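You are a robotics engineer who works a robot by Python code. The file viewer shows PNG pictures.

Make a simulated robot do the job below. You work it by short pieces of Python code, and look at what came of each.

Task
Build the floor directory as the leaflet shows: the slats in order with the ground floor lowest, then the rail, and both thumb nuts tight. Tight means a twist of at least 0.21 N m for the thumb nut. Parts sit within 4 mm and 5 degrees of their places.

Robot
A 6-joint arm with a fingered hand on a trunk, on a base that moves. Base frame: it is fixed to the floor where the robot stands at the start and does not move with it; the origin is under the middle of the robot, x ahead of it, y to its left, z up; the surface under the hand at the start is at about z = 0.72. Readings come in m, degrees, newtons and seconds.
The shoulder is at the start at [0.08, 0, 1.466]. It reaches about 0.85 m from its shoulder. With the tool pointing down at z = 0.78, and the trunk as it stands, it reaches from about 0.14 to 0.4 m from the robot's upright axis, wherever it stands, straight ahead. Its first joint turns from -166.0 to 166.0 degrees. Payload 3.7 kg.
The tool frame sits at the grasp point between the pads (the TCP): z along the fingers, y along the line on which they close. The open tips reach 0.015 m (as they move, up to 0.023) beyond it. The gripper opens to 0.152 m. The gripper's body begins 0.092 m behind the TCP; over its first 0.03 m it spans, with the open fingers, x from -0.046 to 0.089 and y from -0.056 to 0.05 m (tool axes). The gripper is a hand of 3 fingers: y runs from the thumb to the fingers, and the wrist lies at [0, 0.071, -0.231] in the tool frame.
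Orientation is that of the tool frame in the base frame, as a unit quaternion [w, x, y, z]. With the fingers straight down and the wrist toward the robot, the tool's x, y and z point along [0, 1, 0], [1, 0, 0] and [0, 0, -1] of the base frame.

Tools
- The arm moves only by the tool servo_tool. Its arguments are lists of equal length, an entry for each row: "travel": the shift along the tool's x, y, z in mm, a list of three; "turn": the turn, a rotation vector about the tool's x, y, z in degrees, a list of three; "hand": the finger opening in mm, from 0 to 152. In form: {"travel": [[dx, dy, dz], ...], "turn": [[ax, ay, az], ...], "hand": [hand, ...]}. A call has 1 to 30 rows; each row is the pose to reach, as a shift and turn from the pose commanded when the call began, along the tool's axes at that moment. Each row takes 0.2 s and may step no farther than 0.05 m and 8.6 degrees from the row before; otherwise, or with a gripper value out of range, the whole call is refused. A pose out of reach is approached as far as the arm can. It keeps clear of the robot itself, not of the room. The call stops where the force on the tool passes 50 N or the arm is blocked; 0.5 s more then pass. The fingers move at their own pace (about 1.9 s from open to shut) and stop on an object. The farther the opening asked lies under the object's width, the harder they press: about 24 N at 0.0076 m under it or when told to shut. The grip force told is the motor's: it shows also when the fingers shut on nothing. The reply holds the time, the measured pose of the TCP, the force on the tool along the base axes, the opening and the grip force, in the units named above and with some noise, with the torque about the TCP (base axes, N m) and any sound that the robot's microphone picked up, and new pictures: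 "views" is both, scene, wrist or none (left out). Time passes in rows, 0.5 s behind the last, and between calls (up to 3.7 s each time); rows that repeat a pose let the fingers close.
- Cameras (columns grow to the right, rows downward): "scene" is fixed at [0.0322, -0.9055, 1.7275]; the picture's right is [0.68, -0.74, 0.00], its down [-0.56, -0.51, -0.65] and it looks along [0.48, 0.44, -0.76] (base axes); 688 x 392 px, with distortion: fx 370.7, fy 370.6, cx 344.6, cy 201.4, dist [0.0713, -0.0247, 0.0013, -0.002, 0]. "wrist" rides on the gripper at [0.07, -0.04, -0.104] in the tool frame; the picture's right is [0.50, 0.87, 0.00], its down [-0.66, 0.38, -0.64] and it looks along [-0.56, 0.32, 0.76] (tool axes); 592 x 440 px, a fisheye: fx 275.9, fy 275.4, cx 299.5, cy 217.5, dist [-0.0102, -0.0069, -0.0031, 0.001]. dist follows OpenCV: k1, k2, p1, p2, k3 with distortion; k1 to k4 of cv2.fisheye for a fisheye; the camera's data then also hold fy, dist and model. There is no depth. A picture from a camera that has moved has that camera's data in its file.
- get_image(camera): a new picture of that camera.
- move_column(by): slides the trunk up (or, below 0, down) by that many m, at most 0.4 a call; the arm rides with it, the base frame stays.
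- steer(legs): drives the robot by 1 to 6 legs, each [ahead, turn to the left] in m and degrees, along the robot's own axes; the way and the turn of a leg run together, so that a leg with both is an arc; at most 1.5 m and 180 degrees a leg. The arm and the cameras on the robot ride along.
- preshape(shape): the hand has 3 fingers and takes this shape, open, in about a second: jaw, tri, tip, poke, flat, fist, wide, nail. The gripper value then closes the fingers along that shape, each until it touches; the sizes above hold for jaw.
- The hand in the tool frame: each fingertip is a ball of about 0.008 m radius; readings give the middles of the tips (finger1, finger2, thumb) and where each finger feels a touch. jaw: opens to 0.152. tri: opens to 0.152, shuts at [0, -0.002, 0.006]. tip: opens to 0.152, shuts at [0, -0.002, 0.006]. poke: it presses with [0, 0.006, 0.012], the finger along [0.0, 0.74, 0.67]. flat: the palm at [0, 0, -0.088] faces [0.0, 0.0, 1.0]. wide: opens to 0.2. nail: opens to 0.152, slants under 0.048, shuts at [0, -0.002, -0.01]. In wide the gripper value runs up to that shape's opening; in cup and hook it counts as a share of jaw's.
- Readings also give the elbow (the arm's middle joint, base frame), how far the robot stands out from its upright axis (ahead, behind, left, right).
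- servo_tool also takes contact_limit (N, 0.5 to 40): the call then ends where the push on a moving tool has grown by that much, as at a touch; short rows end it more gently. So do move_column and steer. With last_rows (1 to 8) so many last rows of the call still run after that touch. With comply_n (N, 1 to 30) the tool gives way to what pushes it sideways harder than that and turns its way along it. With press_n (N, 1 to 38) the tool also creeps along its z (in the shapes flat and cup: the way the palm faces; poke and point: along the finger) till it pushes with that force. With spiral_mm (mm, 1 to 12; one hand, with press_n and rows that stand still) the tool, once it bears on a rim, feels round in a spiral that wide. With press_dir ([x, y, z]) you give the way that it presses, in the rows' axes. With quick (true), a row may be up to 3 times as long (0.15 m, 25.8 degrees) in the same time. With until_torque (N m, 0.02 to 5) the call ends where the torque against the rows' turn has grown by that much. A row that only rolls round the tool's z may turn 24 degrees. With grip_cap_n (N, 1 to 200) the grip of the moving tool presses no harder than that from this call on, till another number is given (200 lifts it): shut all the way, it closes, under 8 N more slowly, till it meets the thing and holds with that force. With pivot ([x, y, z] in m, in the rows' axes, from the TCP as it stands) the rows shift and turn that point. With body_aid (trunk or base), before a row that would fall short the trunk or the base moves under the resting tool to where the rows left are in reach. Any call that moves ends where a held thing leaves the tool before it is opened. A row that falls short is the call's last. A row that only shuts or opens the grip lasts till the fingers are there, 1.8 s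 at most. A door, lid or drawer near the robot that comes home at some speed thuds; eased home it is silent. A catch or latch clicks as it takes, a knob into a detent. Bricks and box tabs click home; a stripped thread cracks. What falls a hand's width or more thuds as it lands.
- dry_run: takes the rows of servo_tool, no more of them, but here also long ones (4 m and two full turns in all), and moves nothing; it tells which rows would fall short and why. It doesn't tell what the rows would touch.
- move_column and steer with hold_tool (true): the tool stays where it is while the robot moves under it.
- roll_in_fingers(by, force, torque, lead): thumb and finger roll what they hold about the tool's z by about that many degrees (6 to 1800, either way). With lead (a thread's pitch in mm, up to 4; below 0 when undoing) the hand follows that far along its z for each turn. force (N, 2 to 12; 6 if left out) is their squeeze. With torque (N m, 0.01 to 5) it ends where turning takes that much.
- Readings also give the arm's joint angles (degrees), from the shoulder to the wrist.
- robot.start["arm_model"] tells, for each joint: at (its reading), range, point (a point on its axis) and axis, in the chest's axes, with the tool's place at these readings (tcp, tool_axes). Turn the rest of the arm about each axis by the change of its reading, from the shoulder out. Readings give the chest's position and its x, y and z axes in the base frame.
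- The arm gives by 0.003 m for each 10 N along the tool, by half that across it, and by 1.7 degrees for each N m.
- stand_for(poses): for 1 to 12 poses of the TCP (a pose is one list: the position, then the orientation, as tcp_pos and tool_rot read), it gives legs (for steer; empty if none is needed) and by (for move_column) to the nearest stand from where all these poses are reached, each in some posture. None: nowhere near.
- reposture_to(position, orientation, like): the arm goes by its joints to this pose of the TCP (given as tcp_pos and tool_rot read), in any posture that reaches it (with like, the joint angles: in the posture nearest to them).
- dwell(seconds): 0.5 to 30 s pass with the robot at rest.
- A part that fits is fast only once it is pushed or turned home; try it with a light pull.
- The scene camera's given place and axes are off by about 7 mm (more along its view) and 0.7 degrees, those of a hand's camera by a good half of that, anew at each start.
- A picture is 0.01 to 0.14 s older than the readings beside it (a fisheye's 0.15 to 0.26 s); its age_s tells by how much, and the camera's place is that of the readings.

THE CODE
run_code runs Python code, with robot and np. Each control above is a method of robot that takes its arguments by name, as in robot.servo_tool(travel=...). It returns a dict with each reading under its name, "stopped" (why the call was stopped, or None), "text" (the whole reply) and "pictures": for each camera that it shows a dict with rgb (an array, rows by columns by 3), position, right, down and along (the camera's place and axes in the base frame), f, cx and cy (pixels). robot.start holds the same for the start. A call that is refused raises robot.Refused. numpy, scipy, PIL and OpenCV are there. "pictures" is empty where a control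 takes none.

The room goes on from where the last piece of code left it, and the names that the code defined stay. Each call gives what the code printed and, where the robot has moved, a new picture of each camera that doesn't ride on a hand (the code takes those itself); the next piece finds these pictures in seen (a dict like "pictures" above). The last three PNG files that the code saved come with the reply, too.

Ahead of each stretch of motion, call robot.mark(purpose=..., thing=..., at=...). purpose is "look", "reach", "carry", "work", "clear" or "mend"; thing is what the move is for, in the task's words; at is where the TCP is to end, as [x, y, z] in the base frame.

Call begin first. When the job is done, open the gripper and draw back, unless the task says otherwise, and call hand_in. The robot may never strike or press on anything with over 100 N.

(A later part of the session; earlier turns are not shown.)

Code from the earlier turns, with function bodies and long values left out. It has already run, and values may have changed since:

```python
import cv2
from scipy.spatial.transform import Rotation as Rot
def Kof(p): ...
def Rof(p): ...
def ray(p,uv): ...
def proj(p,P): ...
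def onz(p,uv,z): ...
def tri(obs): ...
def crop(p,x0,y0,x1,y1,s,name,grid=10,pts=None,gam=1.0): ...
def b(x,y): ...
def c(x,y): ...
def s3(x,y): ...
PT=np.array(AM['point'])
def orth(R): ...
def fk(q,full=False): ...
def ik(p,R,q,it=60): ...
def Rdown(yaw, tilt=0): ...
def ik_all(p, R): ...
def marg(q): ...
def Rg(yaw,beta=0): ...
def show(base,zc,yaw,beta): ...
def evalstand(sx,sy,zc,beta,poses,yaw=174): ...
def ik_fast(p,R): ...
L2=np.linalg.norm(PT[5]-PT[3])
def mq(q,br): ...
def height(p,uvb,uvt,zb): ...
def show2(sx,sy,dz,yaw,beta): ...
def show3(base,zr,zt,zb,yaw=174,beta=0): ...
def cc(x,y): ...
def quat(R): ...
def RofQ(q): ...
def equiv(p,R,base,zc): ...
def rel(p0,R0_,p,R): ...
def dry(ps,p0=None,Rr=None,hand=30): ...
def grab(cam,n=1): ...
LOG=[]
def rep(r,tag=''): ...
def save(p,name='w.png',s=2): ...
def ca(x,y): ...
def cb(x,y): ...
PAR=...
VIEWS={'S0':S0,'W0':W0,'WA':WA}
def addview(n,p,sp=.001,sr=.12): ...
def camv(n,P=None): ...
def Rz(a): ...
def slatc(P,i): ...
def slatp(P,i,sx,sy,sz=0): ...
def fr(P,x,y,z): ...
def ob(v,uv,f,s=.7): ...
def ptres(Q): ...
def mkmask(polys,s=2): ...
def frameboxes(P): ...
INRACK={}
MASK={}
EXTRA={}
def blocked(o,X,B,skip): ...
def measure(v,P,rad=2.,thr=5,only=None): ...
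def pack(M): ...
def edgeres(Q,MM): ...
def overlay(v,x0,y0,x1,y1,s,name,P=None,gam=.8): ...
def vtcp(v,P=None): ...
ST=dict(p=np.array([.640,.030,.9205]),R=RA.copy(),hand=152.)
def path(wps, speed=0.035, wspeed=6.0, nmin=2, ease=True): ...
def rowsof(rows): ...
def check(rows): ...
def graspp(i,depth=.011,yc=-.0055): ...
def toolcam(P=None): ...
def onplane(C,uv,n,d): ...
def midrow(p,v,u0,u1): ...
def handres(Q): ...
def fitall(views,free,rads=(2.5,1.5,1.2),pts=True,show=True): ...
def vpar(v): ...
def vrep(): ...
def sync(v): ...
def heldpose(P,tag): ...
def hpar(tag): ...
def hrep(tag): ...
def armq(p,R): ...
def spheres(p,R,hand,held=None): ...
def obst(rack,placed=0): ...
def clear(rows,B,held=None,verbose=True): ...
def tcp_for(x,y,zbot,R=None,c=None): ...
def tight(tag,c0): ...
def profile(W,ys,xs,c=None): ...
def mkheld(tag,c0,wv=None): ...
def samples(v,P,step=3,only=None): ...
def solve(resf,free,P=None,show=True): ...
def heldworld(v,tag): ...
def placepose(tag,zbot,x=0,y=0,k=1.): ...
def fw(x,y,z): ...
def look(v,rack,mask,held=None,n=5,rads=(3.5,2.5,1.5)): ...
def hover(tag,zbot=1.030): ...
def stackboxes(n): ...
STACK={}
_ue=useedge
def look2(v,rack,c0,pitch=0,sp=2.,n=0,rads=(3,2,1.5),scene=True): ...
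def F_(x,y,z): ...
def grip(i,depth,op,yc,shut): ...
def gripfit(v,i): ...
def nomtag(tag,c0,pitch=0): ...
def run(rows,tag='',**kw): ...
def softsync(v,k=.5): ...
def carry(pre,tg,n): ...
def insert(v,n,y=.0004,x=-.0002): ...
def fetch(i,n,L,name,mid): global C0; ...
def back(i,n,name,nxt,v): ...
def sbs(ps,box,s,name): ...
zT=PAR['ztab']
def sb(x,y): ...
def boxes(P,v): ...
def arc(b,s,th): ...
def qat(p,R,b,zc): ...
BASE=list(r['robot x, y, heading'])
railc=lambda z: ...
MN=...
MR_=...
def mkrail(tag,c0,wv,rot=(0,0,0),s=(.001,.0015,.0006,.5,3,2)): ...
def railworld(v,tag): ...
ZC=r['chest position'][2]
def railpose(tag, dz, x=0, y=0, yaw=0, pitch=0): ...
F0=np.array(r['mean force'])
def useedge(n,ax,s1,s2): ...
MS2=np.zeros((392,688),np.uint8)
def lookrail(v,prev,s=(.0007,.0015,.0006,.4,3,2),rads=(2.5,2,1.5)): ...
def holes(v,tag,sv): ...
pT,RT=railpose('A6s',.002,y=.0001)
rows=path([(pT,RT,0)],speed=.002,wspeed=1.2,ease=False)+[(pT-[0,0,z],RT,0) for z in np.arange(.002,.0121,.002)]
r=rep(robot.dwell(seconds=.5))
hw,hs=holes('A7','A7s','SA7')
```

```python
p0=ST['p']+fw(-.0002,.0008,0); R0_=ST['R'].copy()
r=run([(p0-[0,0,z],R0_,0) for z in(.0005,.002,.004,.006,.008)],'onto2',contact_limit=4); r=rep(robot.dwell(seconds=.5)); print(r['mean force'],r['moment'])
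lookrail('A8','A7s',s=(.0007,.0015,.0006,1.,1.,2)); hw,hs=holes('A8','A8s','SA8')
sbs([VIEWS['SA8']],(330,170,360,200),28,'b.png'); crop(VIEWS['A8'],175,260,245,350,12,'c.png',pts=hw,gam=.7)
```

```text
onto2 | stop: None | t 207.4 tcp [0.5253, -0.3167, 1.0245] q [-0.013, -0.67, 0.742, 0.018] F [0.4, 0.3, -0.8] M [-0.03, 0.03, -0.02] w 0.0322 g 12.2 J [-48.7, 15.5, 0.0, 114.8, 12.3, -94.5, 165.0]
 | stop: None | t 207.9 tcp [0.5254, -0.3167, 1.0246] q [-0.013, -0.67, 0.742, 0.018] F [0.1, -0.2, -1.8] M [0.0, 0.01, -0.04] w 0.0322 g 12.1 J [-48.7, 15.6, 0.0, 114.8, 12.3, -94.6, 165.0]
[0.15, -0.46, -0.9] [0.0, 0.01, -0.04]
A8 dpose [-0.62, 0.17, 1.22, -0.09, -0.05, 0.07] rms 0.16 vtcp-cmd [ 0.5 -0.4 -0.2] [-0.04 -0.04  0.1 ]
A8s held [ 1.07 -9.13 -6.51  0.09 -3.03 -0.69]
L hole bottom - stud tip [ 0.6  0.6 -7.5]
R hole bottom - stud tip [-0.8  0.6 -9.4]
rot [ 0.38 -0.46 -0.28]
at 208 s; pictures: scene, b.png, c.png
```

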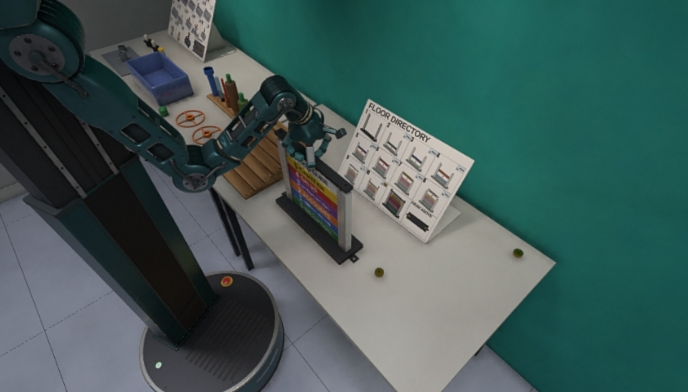

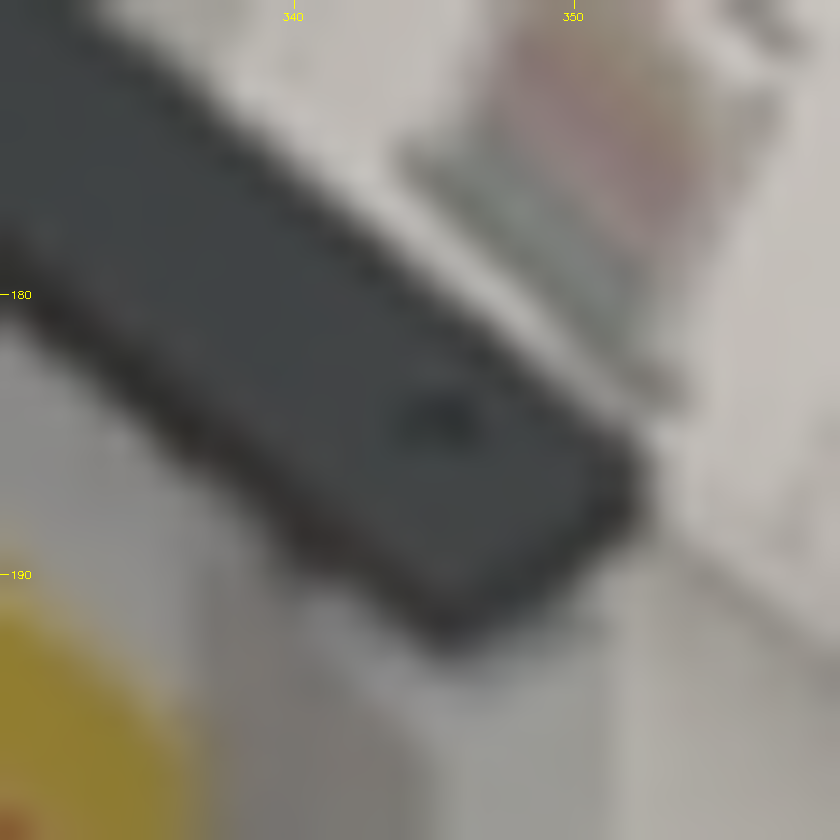

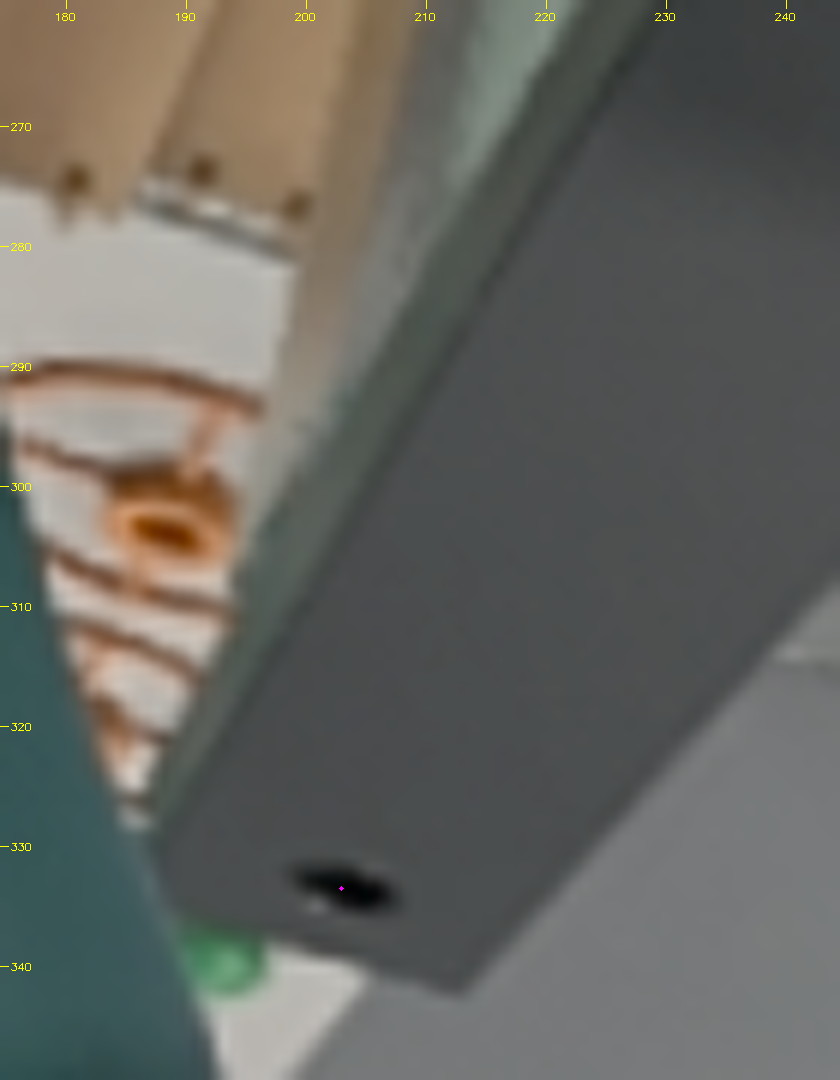

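```python
p0=ST['p']+fw(0,-.0002,0); R0_=ST['R'].copy()
r=run([(p0-[0,0,z],R0_,0) for z in(.004,.008,.0105,.0125,.014,.0155,.017)],'seat',contact_limit=4); r=rep(robot.dwell(seconds=.5)); print(r['mean force'],r['moment'])
lookrail('A9','A8s',s=(.0007,.0015,.0006,1.,1.,2)); hw,hs=holes('A9','A9s','SA9')
sbs([VIEWS['SA9']],(330,170,360,200),28,'b.png'); crop(VIEWS['A9'],175,280,245,360,12,'c.png',pts=hw,gam=.7)
```

```text
seat | stop: stopped in row 7: the force on the tool changed by as much as was asked; the commanded pose now lies on the row's line, as far along as the tool got | t 209.8 tcp [0.5258, -0.3181, 1.0127] q [-0.013, -0.67, 0.742, 0.018] F [0.1, 0.5, 0.5] M [-0.01, -0.01, -0.01] w 0.0322 g 11.9 J [-48.7, 14.4, 0.0, 113.2, 12.3, -91.8, 164.4]
 | stop: None | t 210.3 tcp [0.5258, -0.3181, 1.0127] q [-0.013, -0.67, 0.742, 0.018] F [-0.5, -0.2, 0.4] M [0.01, 0.02, 0.03] w 0.0322 g 12.6 J [-48.7, 14.4, 0.0, 113.2, 12.3, -91.8, 164.4]
[-0.49, 0.25, 0.57] [0.01, 0.02, 0.03]
A9 dpose [-0.04, 0.42, -0.04, -0.16, 0.05, 0.03] rms 0.15 vtcp-cmd [ 1.3  0.8 -0.2] [-0.12 -0.08 -0.03]
A9s held [ 1.16 -9.09 -6.58 -0.23 -2.91 -0.65]
L hole bottom - stud tip [  0.6   0.7 -20.8]
R hole bottom - stud tip [  0.1   0.7 -21.4]
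rot [ 0.12 -0.26 -0.1 ]
at 210 s; pictures: scene, b.png, c.png
```

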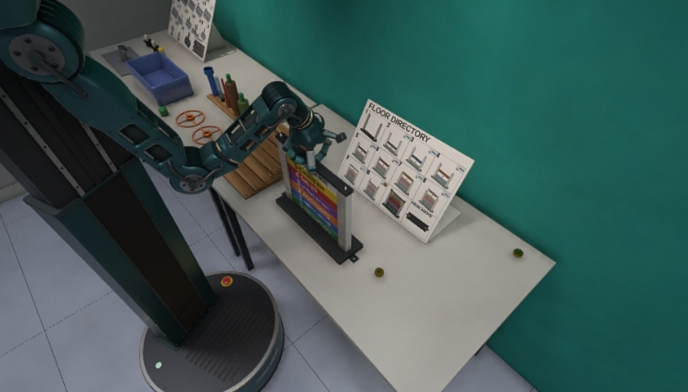

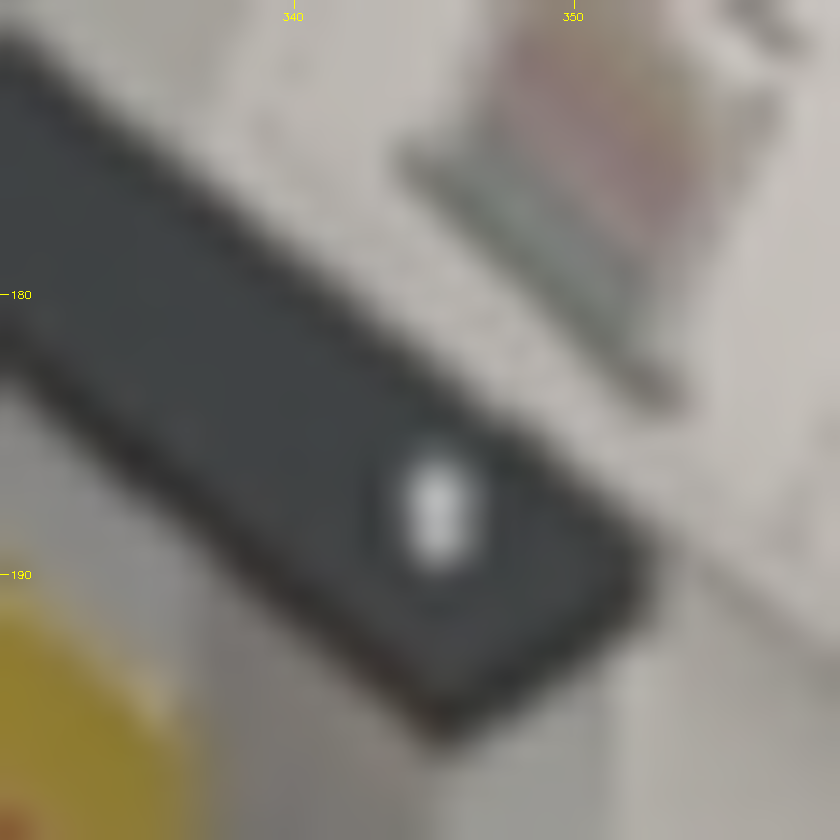

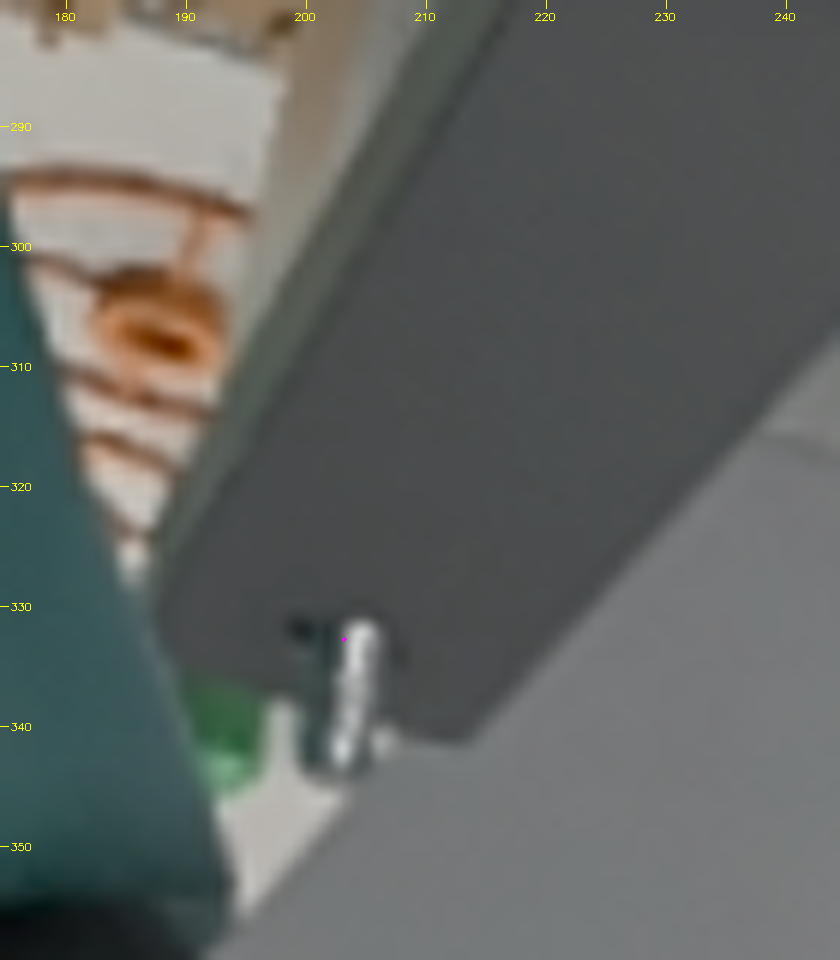

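```python
def nutmask(p,c,r=40):
    im=p['f32']; m=((im[...,0]-im[...,2]>35)&(im[...,1]-im[...,2]>25)).astype(np.uint8); k=np.zeros_like(m); cv2.circle(k,(int(c[0]),int(c[1])),r,1,-1); return m*k
N1=np.array([.5258,-.5902,.7539])
for v in('A1','A3','A4'):
    C=camv(v); uv=proj(C,N1)[0]; cs=cv2.findContours(nutmask(VIEWS[v],uv),cv2.RETR_EXTERNAL,cv2.CHAIN_APPROX_NONE)[0]; cn=max(cs,key=len)[:,0].astype(float)
    P=onz(C,cn,N1[2]); d=N1[:2]-C['position'][:2]; d/=np.linalg.norm(d); t=np.array([-d[1],d[0]]); a=(P[:,:2]-N1[:2])@t; b_=(P[:,:2]-N1[:2])@d
    print(v,uv,'across',a.min(),a.max(),'along',b_.min(),b_.max())
studL=fr(PAR,.0002,.1440,PAR['sz']); studR=fr(PAR,0,-.1432,PAR['sz']); print(studL,studR)
def yawrange(p,b,zc):
    out=[]
    for yaw in range(-180,180,5):
        q=qat(p,Rg(yaw,0),b,zc)
        ok=q is not None and abs(q[5])<170 and -113<q[4]<-15 and 28<q[2]<145 and abs(q[3])<160
        out.append('#' if ok else '.')
    return ''.join(out)
print(' '*12+''.join('%-9d'%y for y in range(-180,180,45)))
for nm,p in(('L',studL),('R',studR)):
    for zc in(1.36,1.435,1.475): print('%s %.3f     '%(nm,zc)+yawrange(p,BASE,zc))
for zc in(1.15,1.2,1.25,1.3): print('n %.3f     '%zc+yawrange(N1-[0,0,.015],BASE,zc))
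```

```text
A1 [202.529   69.5122] across -0.01384271276751344 0.013919023097374063 along -0.016196777988538708 0.013579796464535086
A3 [ 79.24   110.3414] across -0.013458177873201995 0.013028296563221896 along -0.02218005440982959 0.012875721556819599
A4 [ 49.8068 127.3953] across -0.013302488650036939 0.013200611123640857 along -0.02511416063333246 0.01215707097521948
[ 0.5521 -0.177   1.0334] [ 0.52   -0.4624  1.0334]
            -180     -135     -90      -45      0        45       90       135      
Traceback (most recent call last):
  File "code84", line 19, in <module>
    for zc in(1.36,1.435,1.475): print('%s %.3f     '%(nm,zc)+yawrange(p,BASE,zc))
                                                              ~~~~~~~~^^^^^^^^^^^
  File "code84", line 13, in yawrange
    q=qat(p,Rg(yaw,0),b,zc)
  File "code69", line 7, in qat
    Rb=Rz(b[2]); q=ik_fast(Rb.T@(np.array(p)-[b[0],b[1],zc]),Rb.T@R); return None if q is None else q.round(0)[[0,1,3,4,5,6]]
                   ~~~~~~~^^^^^^^^^^^^^^^^^^^^^^^^^^^^^^^^^^^^^^^^^^
  File "code7", line 13, in ik_fast
    return np.array([q1,q2,0,q4,q5,q6,q7])
           ~~~~~~~~^^^^^^^^^^^^^^^^^^^^^^^
ValueError: setting an array element with a sequence. The requested array has an inhomogeneous shape after 1 dimensions. The detected shape was (7,) + inhomogeneous part.
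at 210 s; pictures: none, as the robot has not moved
```

```python
F0=np.arcsin((PT[5]-PT[3])[2]/L2); print(qat(ST['p'],ST['R'],BASE,ZC))
print(' '*12+''.join('%-9d'%y for y in range(-180,180,45)))
for nm,p in(('L',studL),('R',studR)):
    for zc in(1.36,1.435,1.475): print('%s %.3f     '%(nm,zc)+yawrange(p,BASE,zc))
for zc in(1.12,1.17,1.2,1.25,1.3): print('n %.3f     '%zc+yawrange(N1-[0,0,.015],BASE,zc))
```

```text
[-49.  15. 113.  12. -92. 165.]
            -180     -135     -90      -45      0        45       90       135      
L 1.360     ...####..........................................................####...
L 1.435     ..############............................................############..
L 1.475     ..##############........................................##############..
R 1.360     ######..............................................##########.....#####
R 1.435     ##########......................................##############.....#####
R 1.475     ############.................................##################....#####
n 1.120     ##########.................................##################....#######
n 1.170     ########......................................###############....#######
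n 1.200     ######..........................................#############...########
n 1.250     ##..................................................#########...########
n 1.300     ...........................................................###..##......
at 210 s; pictures: none, as the robot has not moved
```

```python
softsync('A9'); p0=ST['p'].copy(); R0_=ST['R'].copy(); Rn=Rg(180,0)
_obst=obst
def obst(rack=[],placed=7):
    B=_obst(rack,placed); B['toprail']=(fr(PAR,0,0,PAR['zt']+.006),Rz(PAR['fyaw']),np.array([.013,.1585,.006])); return B
above=np.array([N1[0],N1[1],1.02])
wps=[(p0+[0,0,.035],R0_,48),(fr(PAR,-.01,-.12,1.066),Rg(176,0),48),(above+[0,.03,.035],Rn,42),(above,Rn,42)]
h=ST['hand']; ST['hand']=48; rows=path(wps,speed=.036); cl=clear(rows,obst()); check(rows)
zc0=ZC
for dz in(.08,.16,.235):
    ZC=zc0-dz; ST['p']=above-[0,0,dz]; clear([(above-[0,0,dz],Rn,42)],obst())
ZC=zc0; ST['p']=p0
```

```text
[ 0.526 -0.318  1.027] clr 0 ('finger', 'toprail') [-49.  16. 114.  12. -95. 165.]
[ 0.526 -0.319  1.05 ] clr 2 ('finger', 'toprail') [-49.  18. 117.  12. -99. 166.]
[ 0.523 -0.342  1.058] clr 15 ('finger', 'toprail') [ -45.   20.  116.   15. -100.  163.]
[ 0.517 -0.383  1.063] clr 22 ('finger', 'toprail') [ -39.   22.  113.   19. -100.  159.]
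[ 0.513 -0.426  1.066] clr 26 ('finger', 'toprail') [-33.  25. 108.  23. -99. 154.]
[ 0.514 -0.462  1.066] clr 25 ('finger', 'studR') [-30.  29. 102.  26. -98. 149.]
[ 0.519 -0.498  1.064] clr 19 ('finger', 'studR') [-27.  33.  93.  28. -95. 144.]
[ 0.524 -0.533  1.06 ] clr 25 ('finger', 'toprail') [-24.  38.  83.  29. -92. 139.]
[ 0.526 -0.563  1.054] clr 44 ('finger', 'toprail') [-22.  42.  74.  31. -89. 134.]
[ 0.526 -0.584  1.031] clr 60 ('finger', 'toprail') [-21.  44.  65.  32. -83. 129.]
[ 0.526 -0.59   1.02 ] clr 65 ('finger', 'toprail') [-20.  45.  61.  32. -81. 127.]
dry: 11 every row is in reach
[ 0.526 -0.59   0.94 ] clr 58 ('finger', 'postR') [-20.  45.  61.  32. -81. 127.]
[ 0.526 -0.59   0.86 ] clr 58 ('finger', 'postR') [-20.  45.  61.  32. -81. 127.]
[ 0.526 -0.59   0.785] clr 31 ('finger', 'table') [-20.  45.  61.  32. -81. 127.]
at 210 s; pictures: scene
```

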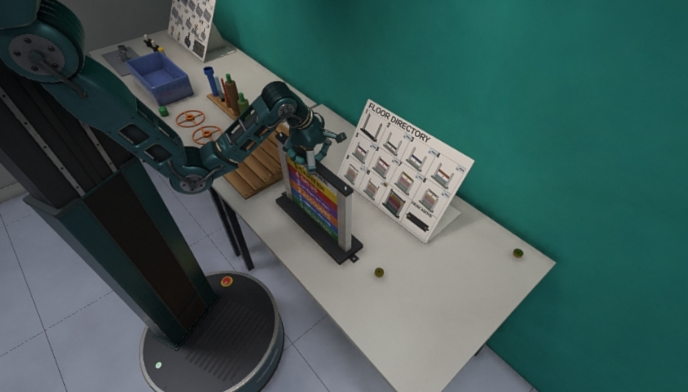

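```python
robot.mark(purpose='clear',thing='rail',at=(p0+[0,0,.035]).tolist())
r=run([(p0,R0_,48)],'open'); print(r['fingertips'])
robot.mark(purpose='reach',thing='first thumb nut',at=[N1[0],N1[1],zT+.002])
r=run(rows,'tonut'); WN0=grab('wrist',4); SN0=grab('scene',6)
r=rep(robot.move_column(by=-.24),'col'); ZC=r['chest position'][2]; ST['p']=ST['p']-[0,0,.24]; print(ZC,ST['p'],r['fingertips'])
r=robot.dwell(seconds=.5); WN1=grab('wrist',5); addview('N1',WN1,sp=.0012,sr=.2)
crop(WN1,130,60,480,380,3,'a.png',pts=proj(camv('N1'),N1)); crop(SN0,250,110,390,290,6,'b.png'); save(WN0,'c.png')
```

```text
open | stop: None | t 211.7 tcp [0.5259, -0.318, 1.0125] q [-0.013, -0.67, 0.742, 0.018] F [0.8, -0.4, -0.1] M [-0.02, -0.01, -0.01] w 0.0485 g 0.1 J [-48.7, 14.4, 0.0, 113.1, 12.3, -91.8, 164.4]
[[0.0279, 0.0156, -0.0094], [-0.0279, 0.0167, -0.0106], [-0.0005, -0.0333, -0.0094]]
tonut | stop: None | t 214.4 tcp [0.5262, -0.5914, 1.0197] q [-0.003, 0.708, -0.706, 0.002] F [0.3, -0.3, -0.1] M [0.01, 0.01, 0.04] w 0.0422 g 0.1 J [-19.5, 44.5, 0.0, 60.5, 32.6, -80.7, 126.5]
col | stop: None | t 217.7 tcp [0.527, -0.592, 0.7814] q [-0.003, 0.708, -0.706, 0.003] F [-1.0, 0.4, 0.0] M [0.01, 0.0, 0.0] w 0.0422 g 0.0 J [-19.6, 44.4, 0.0, 60.6, 32.5, -80.6, 126.5]
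1.1964 [ 0.5258 -0.5902  0.78  ] [[0.0255, 0.0144, -0.0103], [-0.0259, 0.0141, -0.0098], [-0.0002, -0.029, -0.0103]]
at 218 s; pictures: scene, a.png, b.png, c.png
```

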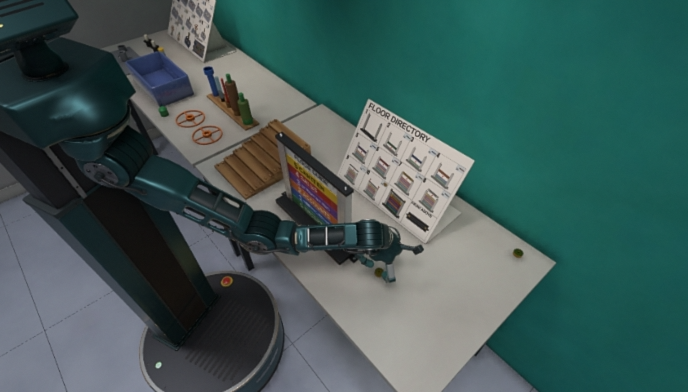

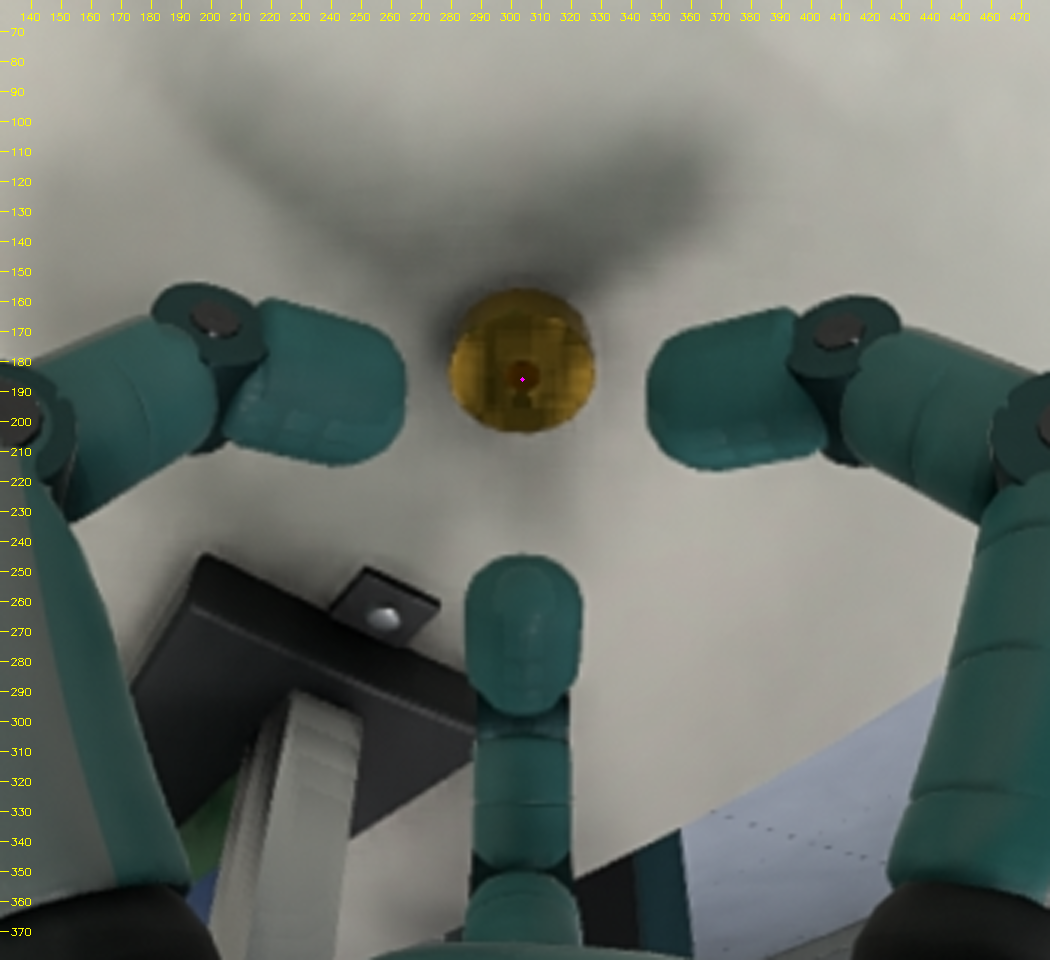

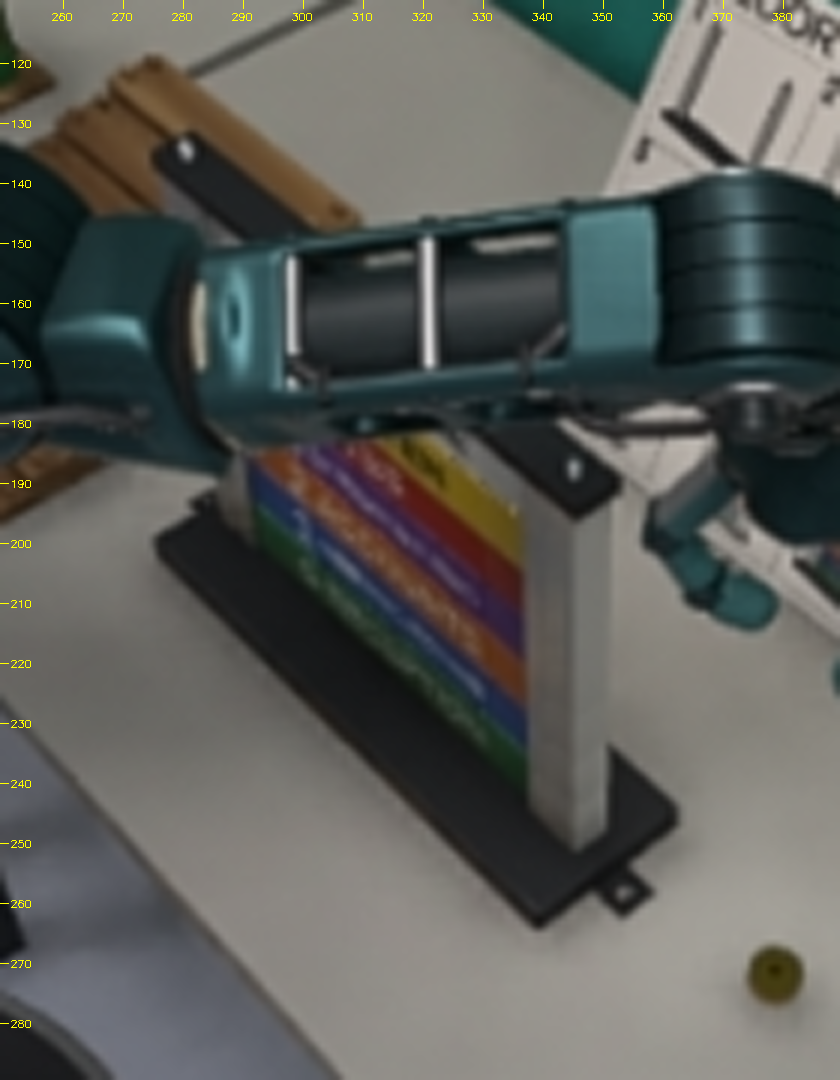

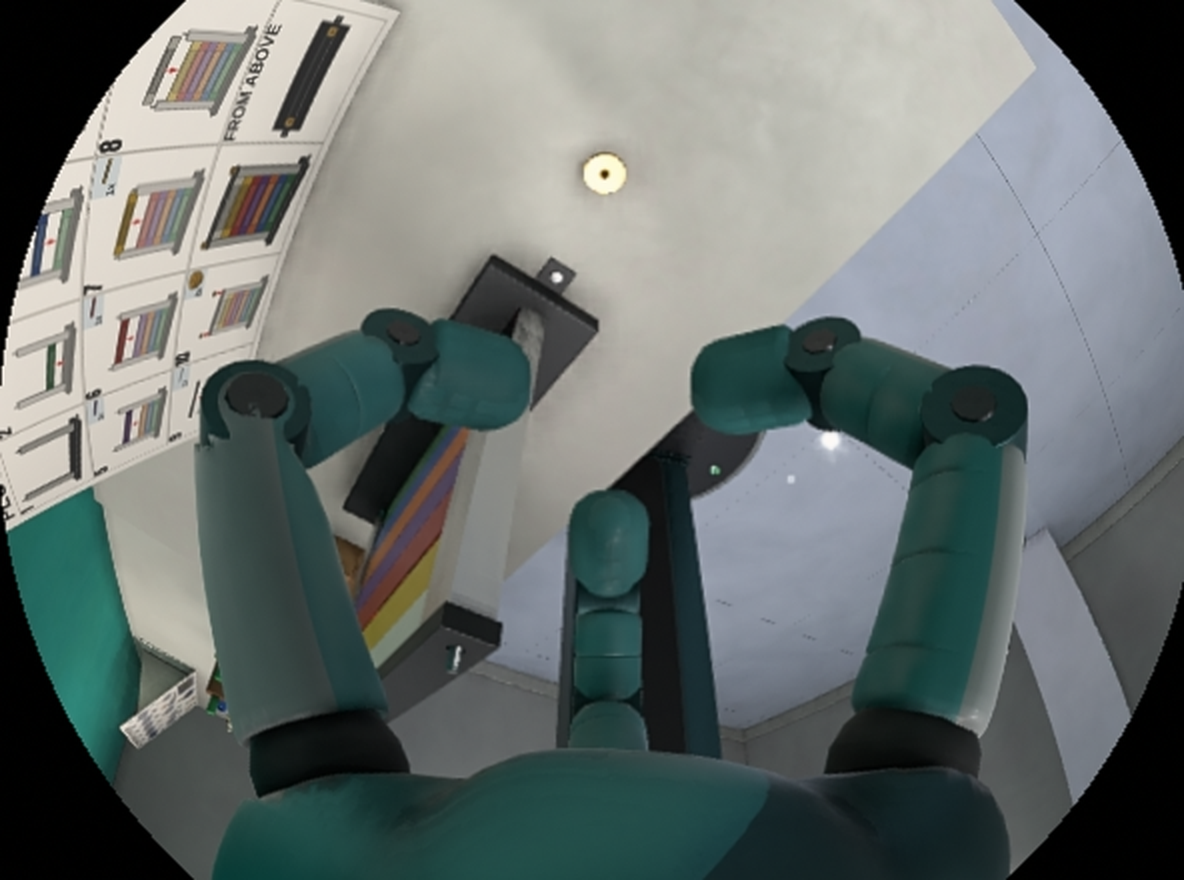

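```python
STACK['N1']=7; INRACK['N1']=[]; MASK['N1']=MN
M={'N1':pack(measure('N1',PAR,rad=2.5,only=lambda n:n in('base','postR')))}; solve(lambda Q:edgeres(Q,M),vpar('N1'),show=False)
p,R=vtcp('N1'); nut=onz(camv('N1'),(304,184.7),.7532)[0]; print(nut,R.T@(nut-p),p,ST['p'])
softsync('N1',.7); pg=np.array([nut[0],nut[1],zT+.0012])
rows=path([(pg+[0,0,.02],Rn,40),(pg,Rn,40)],speed=.012); check(rows)
r=run(rows,'down',contact_limit=3); print(r['fingertips'],r.get('touch'))
r=run([(ST['p'],ST['R'],0)]*3,'pinch',grip_cap_n=8); print(r['fingertips'],r.get('touch'))
WN2=grab('wrist',5); addview('N2',WN2); crop(WN2,210,130,400,290,6,'a.png',gam=.8)
```

```text
[ 0.5248 -0.5892  0.7532] [-0.0028  0.0016  0.0269] [ 0.5265 -0.5919  0.7801] [ 0.5258 -0.5902  0.78  ]
dry: 5 every row is in reach
down | stop: None | t 220.3 tcp [0.5268, -0.5888, 0.7393] q [-0.002, 0.708, -0.706, 0.002] F [0.4, -0.1, 0.3] M [-0.01, 0.01, -0.01] w 0.0415 g 0.1 J [-19.6, 43.1, 0.0, 54.2, 33.5, -74.2, 122.3]
[[0.0255, 0.0144, -0.0103], [-0.0259, 0.0141, -0.0098], [-0.0002, -0.029, -0.0103]] None
pinch | stop: None | t 221.8 tcp [0.5269, -0.5889, 0.7393] q [-0.002, 0.707, -0.707, 0.003] F [-0.1, 0.1, -0.6] M [0.03, -0.01, -0.01] w 0.0243 g 5.8 J [-19.6, 43.0, 0.0, 54.3, 33.5, -74.2, 122.3]
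[[0.016, 0.0092, -0.0104], [-0.0171, 0.0094, -0.0115], [0.0001, -0.0209, -0.0097]] [[0.0118, 0.0042, -0.0116], [-0.0129, 0.0048, -0.0114], [0.0004, -0.0138, -0.0107]]
at 222 s; pictures: scene, a.png
```

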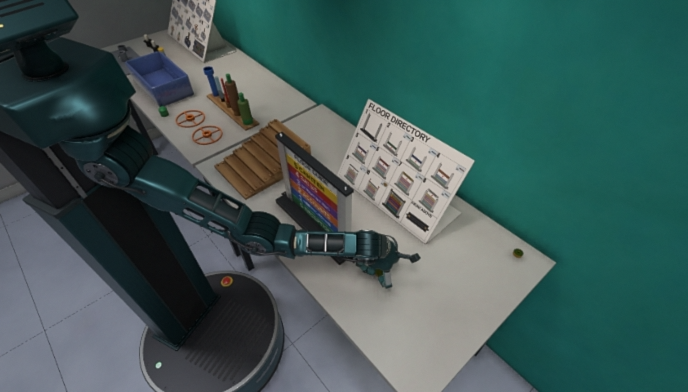

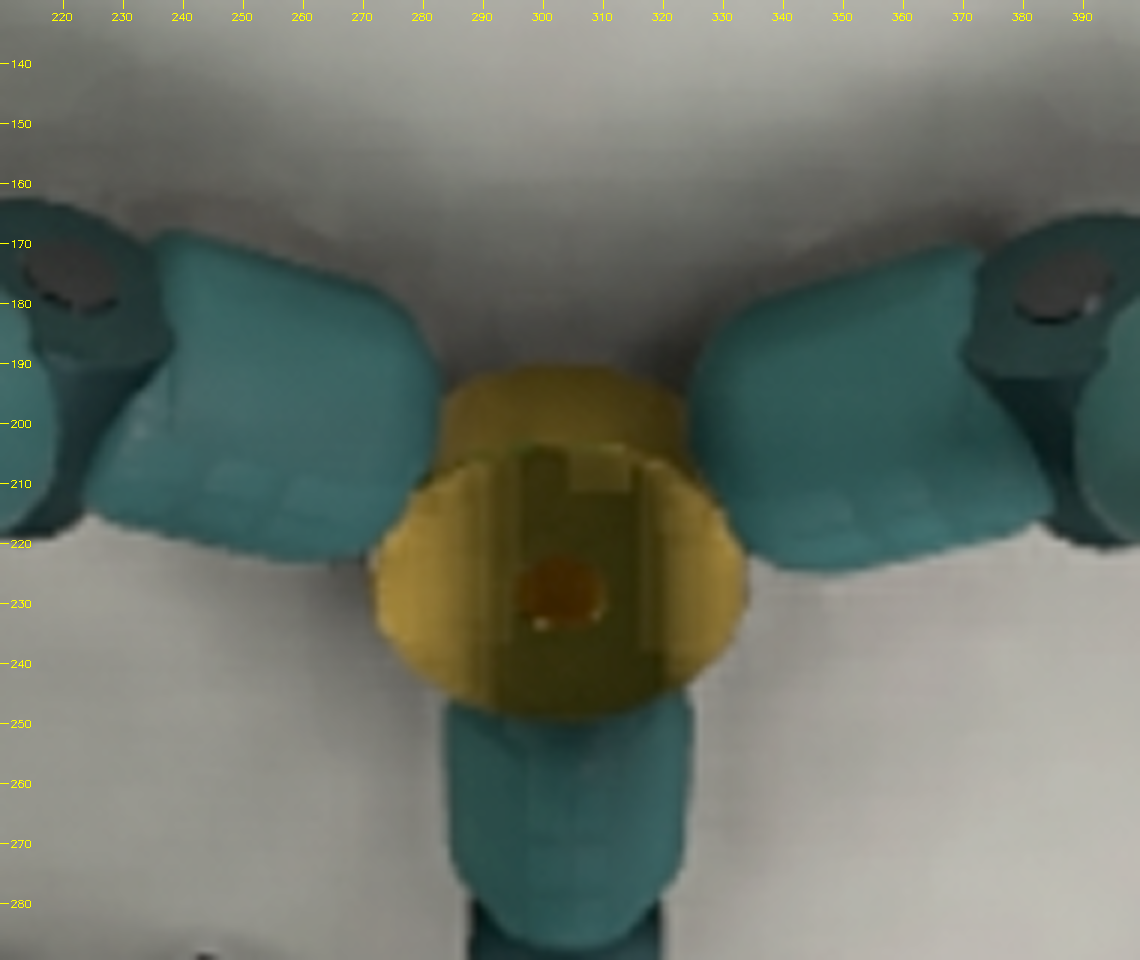

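```python
import inspect
w=grab('wrist',3); s=grab('scene',3)
save(w,'w.png'); crop(s,250,60,560,330,3,'s.png',grid=20)
r=robot.get_image(camera='wrist'); print({k:v for k,v in r.items() if k not in('pictures','text')})
print(LOG[-1])
for zc in (1.40,1.44,1.475):
    print(zc, yawrange(studR+[0,0,.0],BASE,zc), yawrange(studR+[0,0,.04],BASE,zc))
    for yaw in (170,180,-170,-160,-150,-140,-130): print('  ',yaw,qat(studR,Rg(yaw,0),BASE,zc))
```

```text
{'stopped': None, 'taken': ''}
('pinch', {'stopped': None, 'text': "clock: 221.8\ntcp_pos: [0.5269, -0.5889, 0.7393]\ntool_rot: [-0.002, 0.707, -0.707, 0.003]\nft_force: [-0.1, 0.1, -0.6]\nmean force: [-0.07, 0.1, 0.05]\nmoment: [0.03, -0.01, -0.01]\ngripper_width: 0.0243\nfinger_force: 5.8\nshape: nail\nfingertips: [[0.016, 0.0092, -0.0104], [-0.0171, 0.0094, -0.0115], [0.0001, -0.0209, -0.0097]]\ntouch: [[0.0118, 0.0042, -0.0116], [-0.0129, 0.0048, -0.0114], [0.0004, -0.0138, -0.0107]]\njoint angles: [-19.6, 43.0, 0.0, 54.3, 33.5, -74.2, 122.3]\nelbow: [0.301, -0.3734, 0.9695]\njoints allow a turn about the tool's z of: [40.0, -30.0]\ntrunk travel left (down, up): [-0.556, 0.284]\nrobot x, y, heading: [0.1288, -0.0847, -74.8]\nstands out: [0.697, 0.268, 0.321, 0.304]\nchest position: [0.1304, -0.0831, 1.1964]\nchest axes: [[0.2664, -0.9639, -0.0001], [0.9639, 0.2664, -0.0001], [0.0001, -0.0001, 1.0]]", 'clock': 221.8, 'tcp_pos': [0.5269, -0.5889, 0.7393], 'tool_rot': [-0.002, 0.707, -0.707, 0.003], 'ft_force': [-0.1, 0.1, -0.6], 'mean force': [-0.07, 0.1, 0.05], 'moment': [0.03, -0.01, -0.01], 'gripper_width': 0.0243, 'finger_force': 5.8, 'shape': 'nail', 'fingertips': [[0.016, 0.0092, -0.0104], [-0.0171, 0.0094, -0.0115], [0.0001, -0.0209, -0.0097]], 'touch': [[0.0118, 0.0042, -0.0116], [-0.0129, 0.0048, -0.0114], [0.0004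, -0.0138, -0.0107]], 'joint angles': [-19.6, 43.0, 0.0, 54.3, 33.5, -74.2, 122.3], 'elbow': [0.301, -0.3734, 0.9695], "joints allow a turn about the tool's z of": [40.0, -30.0], 'trunk travel left (down, up)': [-0.556, 0.284], 'robot x, y, heading': [0.1288, -0.0847, -74.8], 'stands out': [0.697, 0.268, 0.321, 0.304], 'chest position': [0.1304, -0.0831, 1.1964], 'chest axes': [[0.2664, -0.9639, -0.0001], [0.9639, 0.2664, -0.0001], [0.0001, -0.0001, 1.0]]})
1.4 ########.........................................#############.....##### ######..............................................##########.....#####
   170 [-31.  29. 102.  21. -96. 155.]
   180 [-30.  30. 100.  27. -98. 147.]
   -170 [ -29.   31.   97.   33. -102.  139.]
   -160 [ -28.   33.   94.   38. -105.  131.]
   -150 [ -27.   35.   91.   42. -109.  123.]
   -140 [ -27.   37.   87.   45. -114.  115.]
   -130 [ -27.   39.   83.   46. -118.  107.]
1.44 ##########.....................................################....##### ########.........................................#############.....#####
   170 [-31.  26.  98.  21. -89. 152.]
   180 [-30.  27.  96.  27. -92. 143.]
   -170 [-29.  28.  93.  32. -96. 135.]
   -160 [ -28.   30.   90.   37. -100.  126.]
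   -150 [ -27.   32.   87.   40. -104.  118.]
   -140 [ -27.   34.   83.   43. -109.  110.]
   -130 [ -27.   36.   79.   44. -114.  101.]
1.475 ############.................................##################....##### ##########......................................##############.....#####
   170 [-31.  23.  94.  21. -83. 150.]
   180 [-30.  25.  92.  27. -86. 140.]
   -170 [-29.  26.  89.  32. -90. 131.]
   -160 [-28.  28.  86.  36. -95. 122.]
   -150 [-27.  30.  82.  39. -99. 114.]
   -140 [ -27.   32.   78.   41. -104.  105.]
   -130 [ -27.   34.   74.   42. -109.   97.]
at 222 s; pictures: w.png, s.png
```

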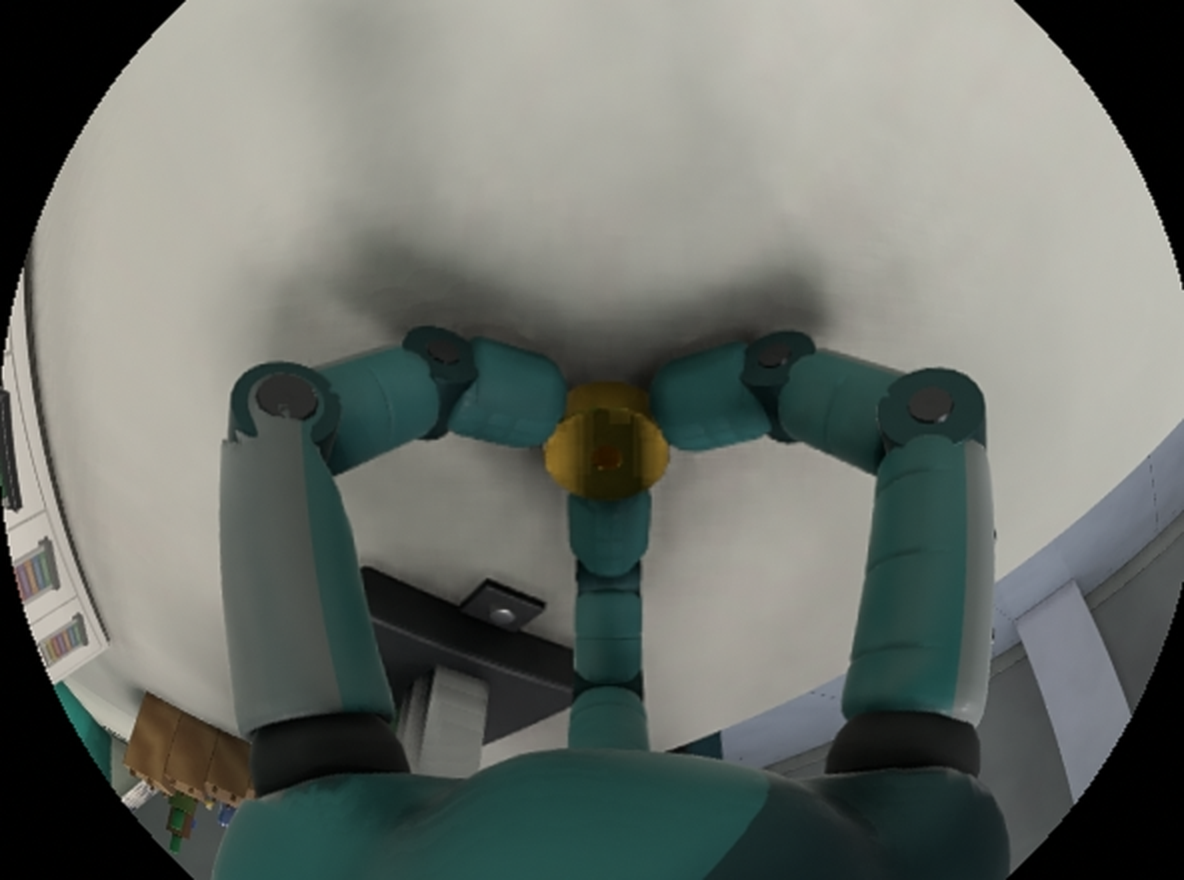

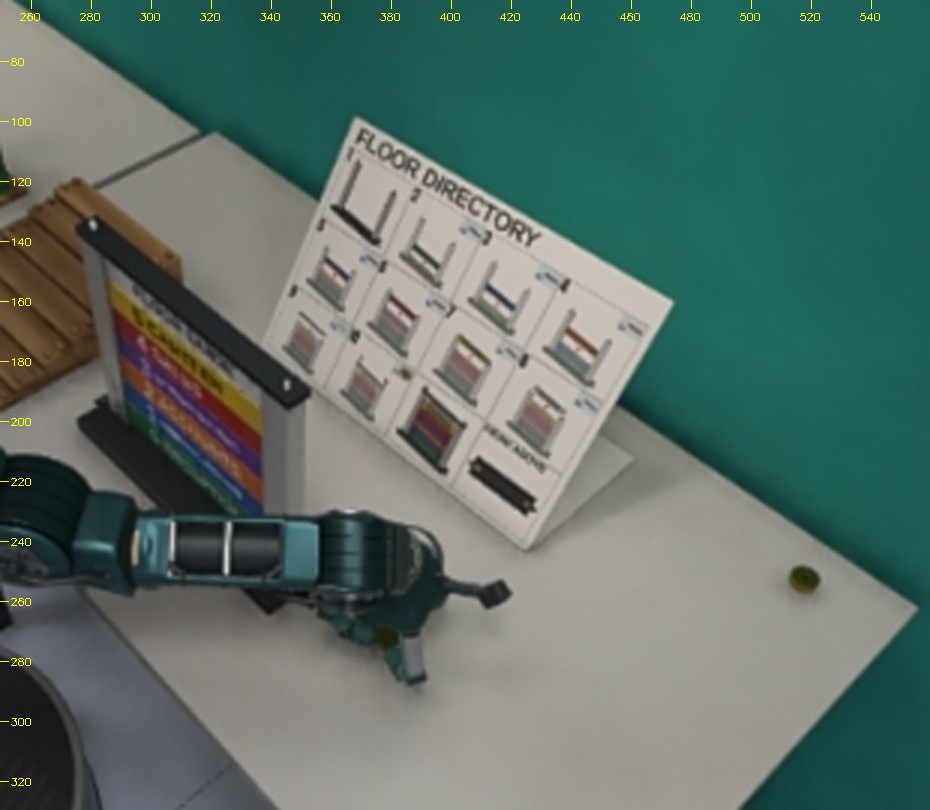

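```python
robot.mark(purpose='carry',thing='first thumb nut',at=[0.52,-0.4624,1.034])
p0=ST['p'].copy()
rows=[(p0+[0,0,dz],Rn,0) for dz in (.004,.011,.019,.027,.035,.043,.049)]
print(clear(rows,obst(),verbose=False).round(3))
r=run(rows,'lift nut1',views='wrist',grip_cap_n=8)
print(r['touch'],r['fingertips'])
save(r['pictures']['wrist'],'w.png')
```

```text
[-0.009 -0.006  0.001  0.009  0.017  0.025  0.032]
lift nut1 | stop: None | t 223.5 tcp [0.5255, -0.5878, 0.7889] q [-0.002, 0.707, -0.707, 0.003] F [-0.1, 0.8, 0.1] M [-0.01, 0.0, 0.02] w 0.0244 g 5.5 J [-19.7, 43.7, 0.0, 63.7, 32.3, -82.6, 128.0]
[[0.0116, 0.0051, -0.011], [-0.0135, 0.0047, -0.011], [-0.0001, -0.014, -0.0104]] [[0.016, 0.0092, -0.0104], [-0.0171, 0.0094, -0.0115], [0.0, -0.0209, -0.0107]]
at 224 s; pictures: scene, w.png
```

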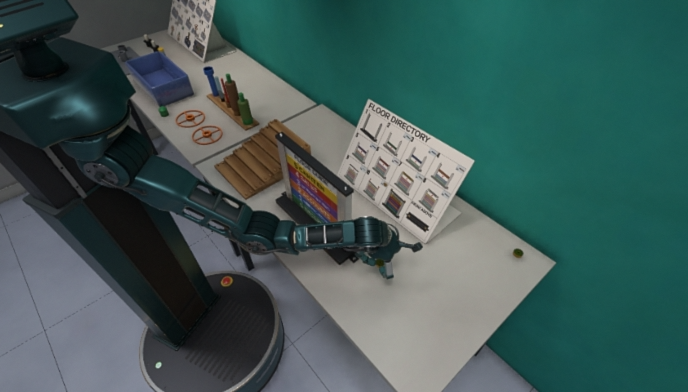

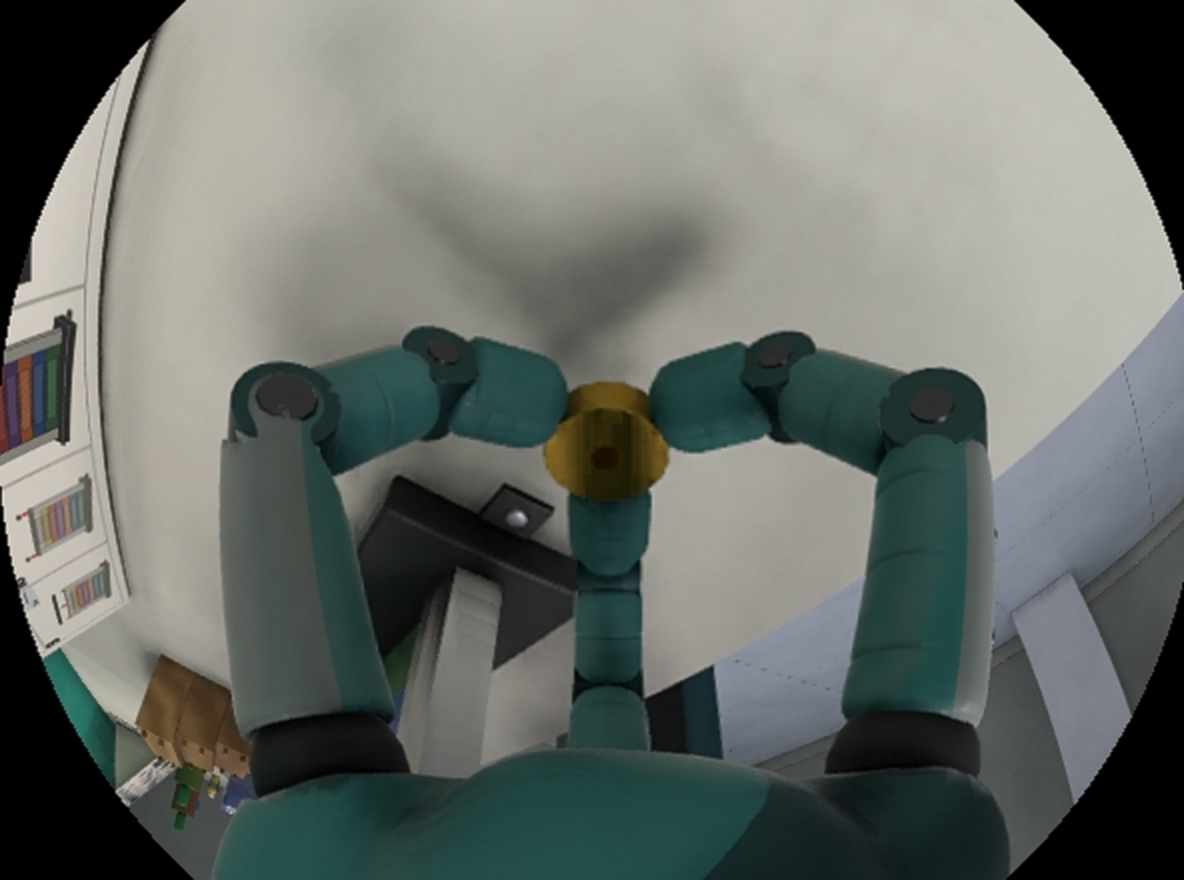

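```python
zc0=ZC; pk=ST['p'].copy(); out=[]
for dz in np.arange(0,.28,.04):
    ZC=zc0+dz; ST['p']=pk+[0,0,dz]; out.append(clear([(pk+[0,0,dz],Rn,0)],obst(),verbose=False)[0])
ZC=zc0; ST['p']=pk; print(np.round(out,3))
if min(out)>0.02:
    r=robot.move_column(by=0.275); rep(r,'column up')
    print(r['chest position'],r['robot x, y, heading'],r['trunk travel left (down, up)'],r['touch'])
    ST['p']=pk+[0,0,r['chest position'][2]-ZC]; ZC=r['chest position'][2]; print(ST['p'])
    w=grab('wrist',3); save(w,'w.png')
```

```text
[0.035 0.054 0.056 0.056 0.062 0.062 0.077 0.099]
column up | stop: None | t 227.4 tcp [0.5245, -0.5876, 1.0646] q [-0.002, 0.707, -0.707, 0.003] F [-1.0, -1.1, 0.5] M [-0.02, 0.0, -0.01] w 0.0237 g 6.1 J [-19.7, 43.9, 0.0, 63.6, 32.3, -82.7, 128.0]
[0.1327, -0.0853, 1.4705] [0.1288, -0.0847, -74.8] [-0.831, 0.009] [[0.0119, 0.0051, -0.0095], [-0.0119, 0.0046, -0.0101], [-0.0001, -0.0138, -0.0101]]
[ 0.5248 -0.5892  1.0635]
at 227 s; pictures: scene, w.png
```

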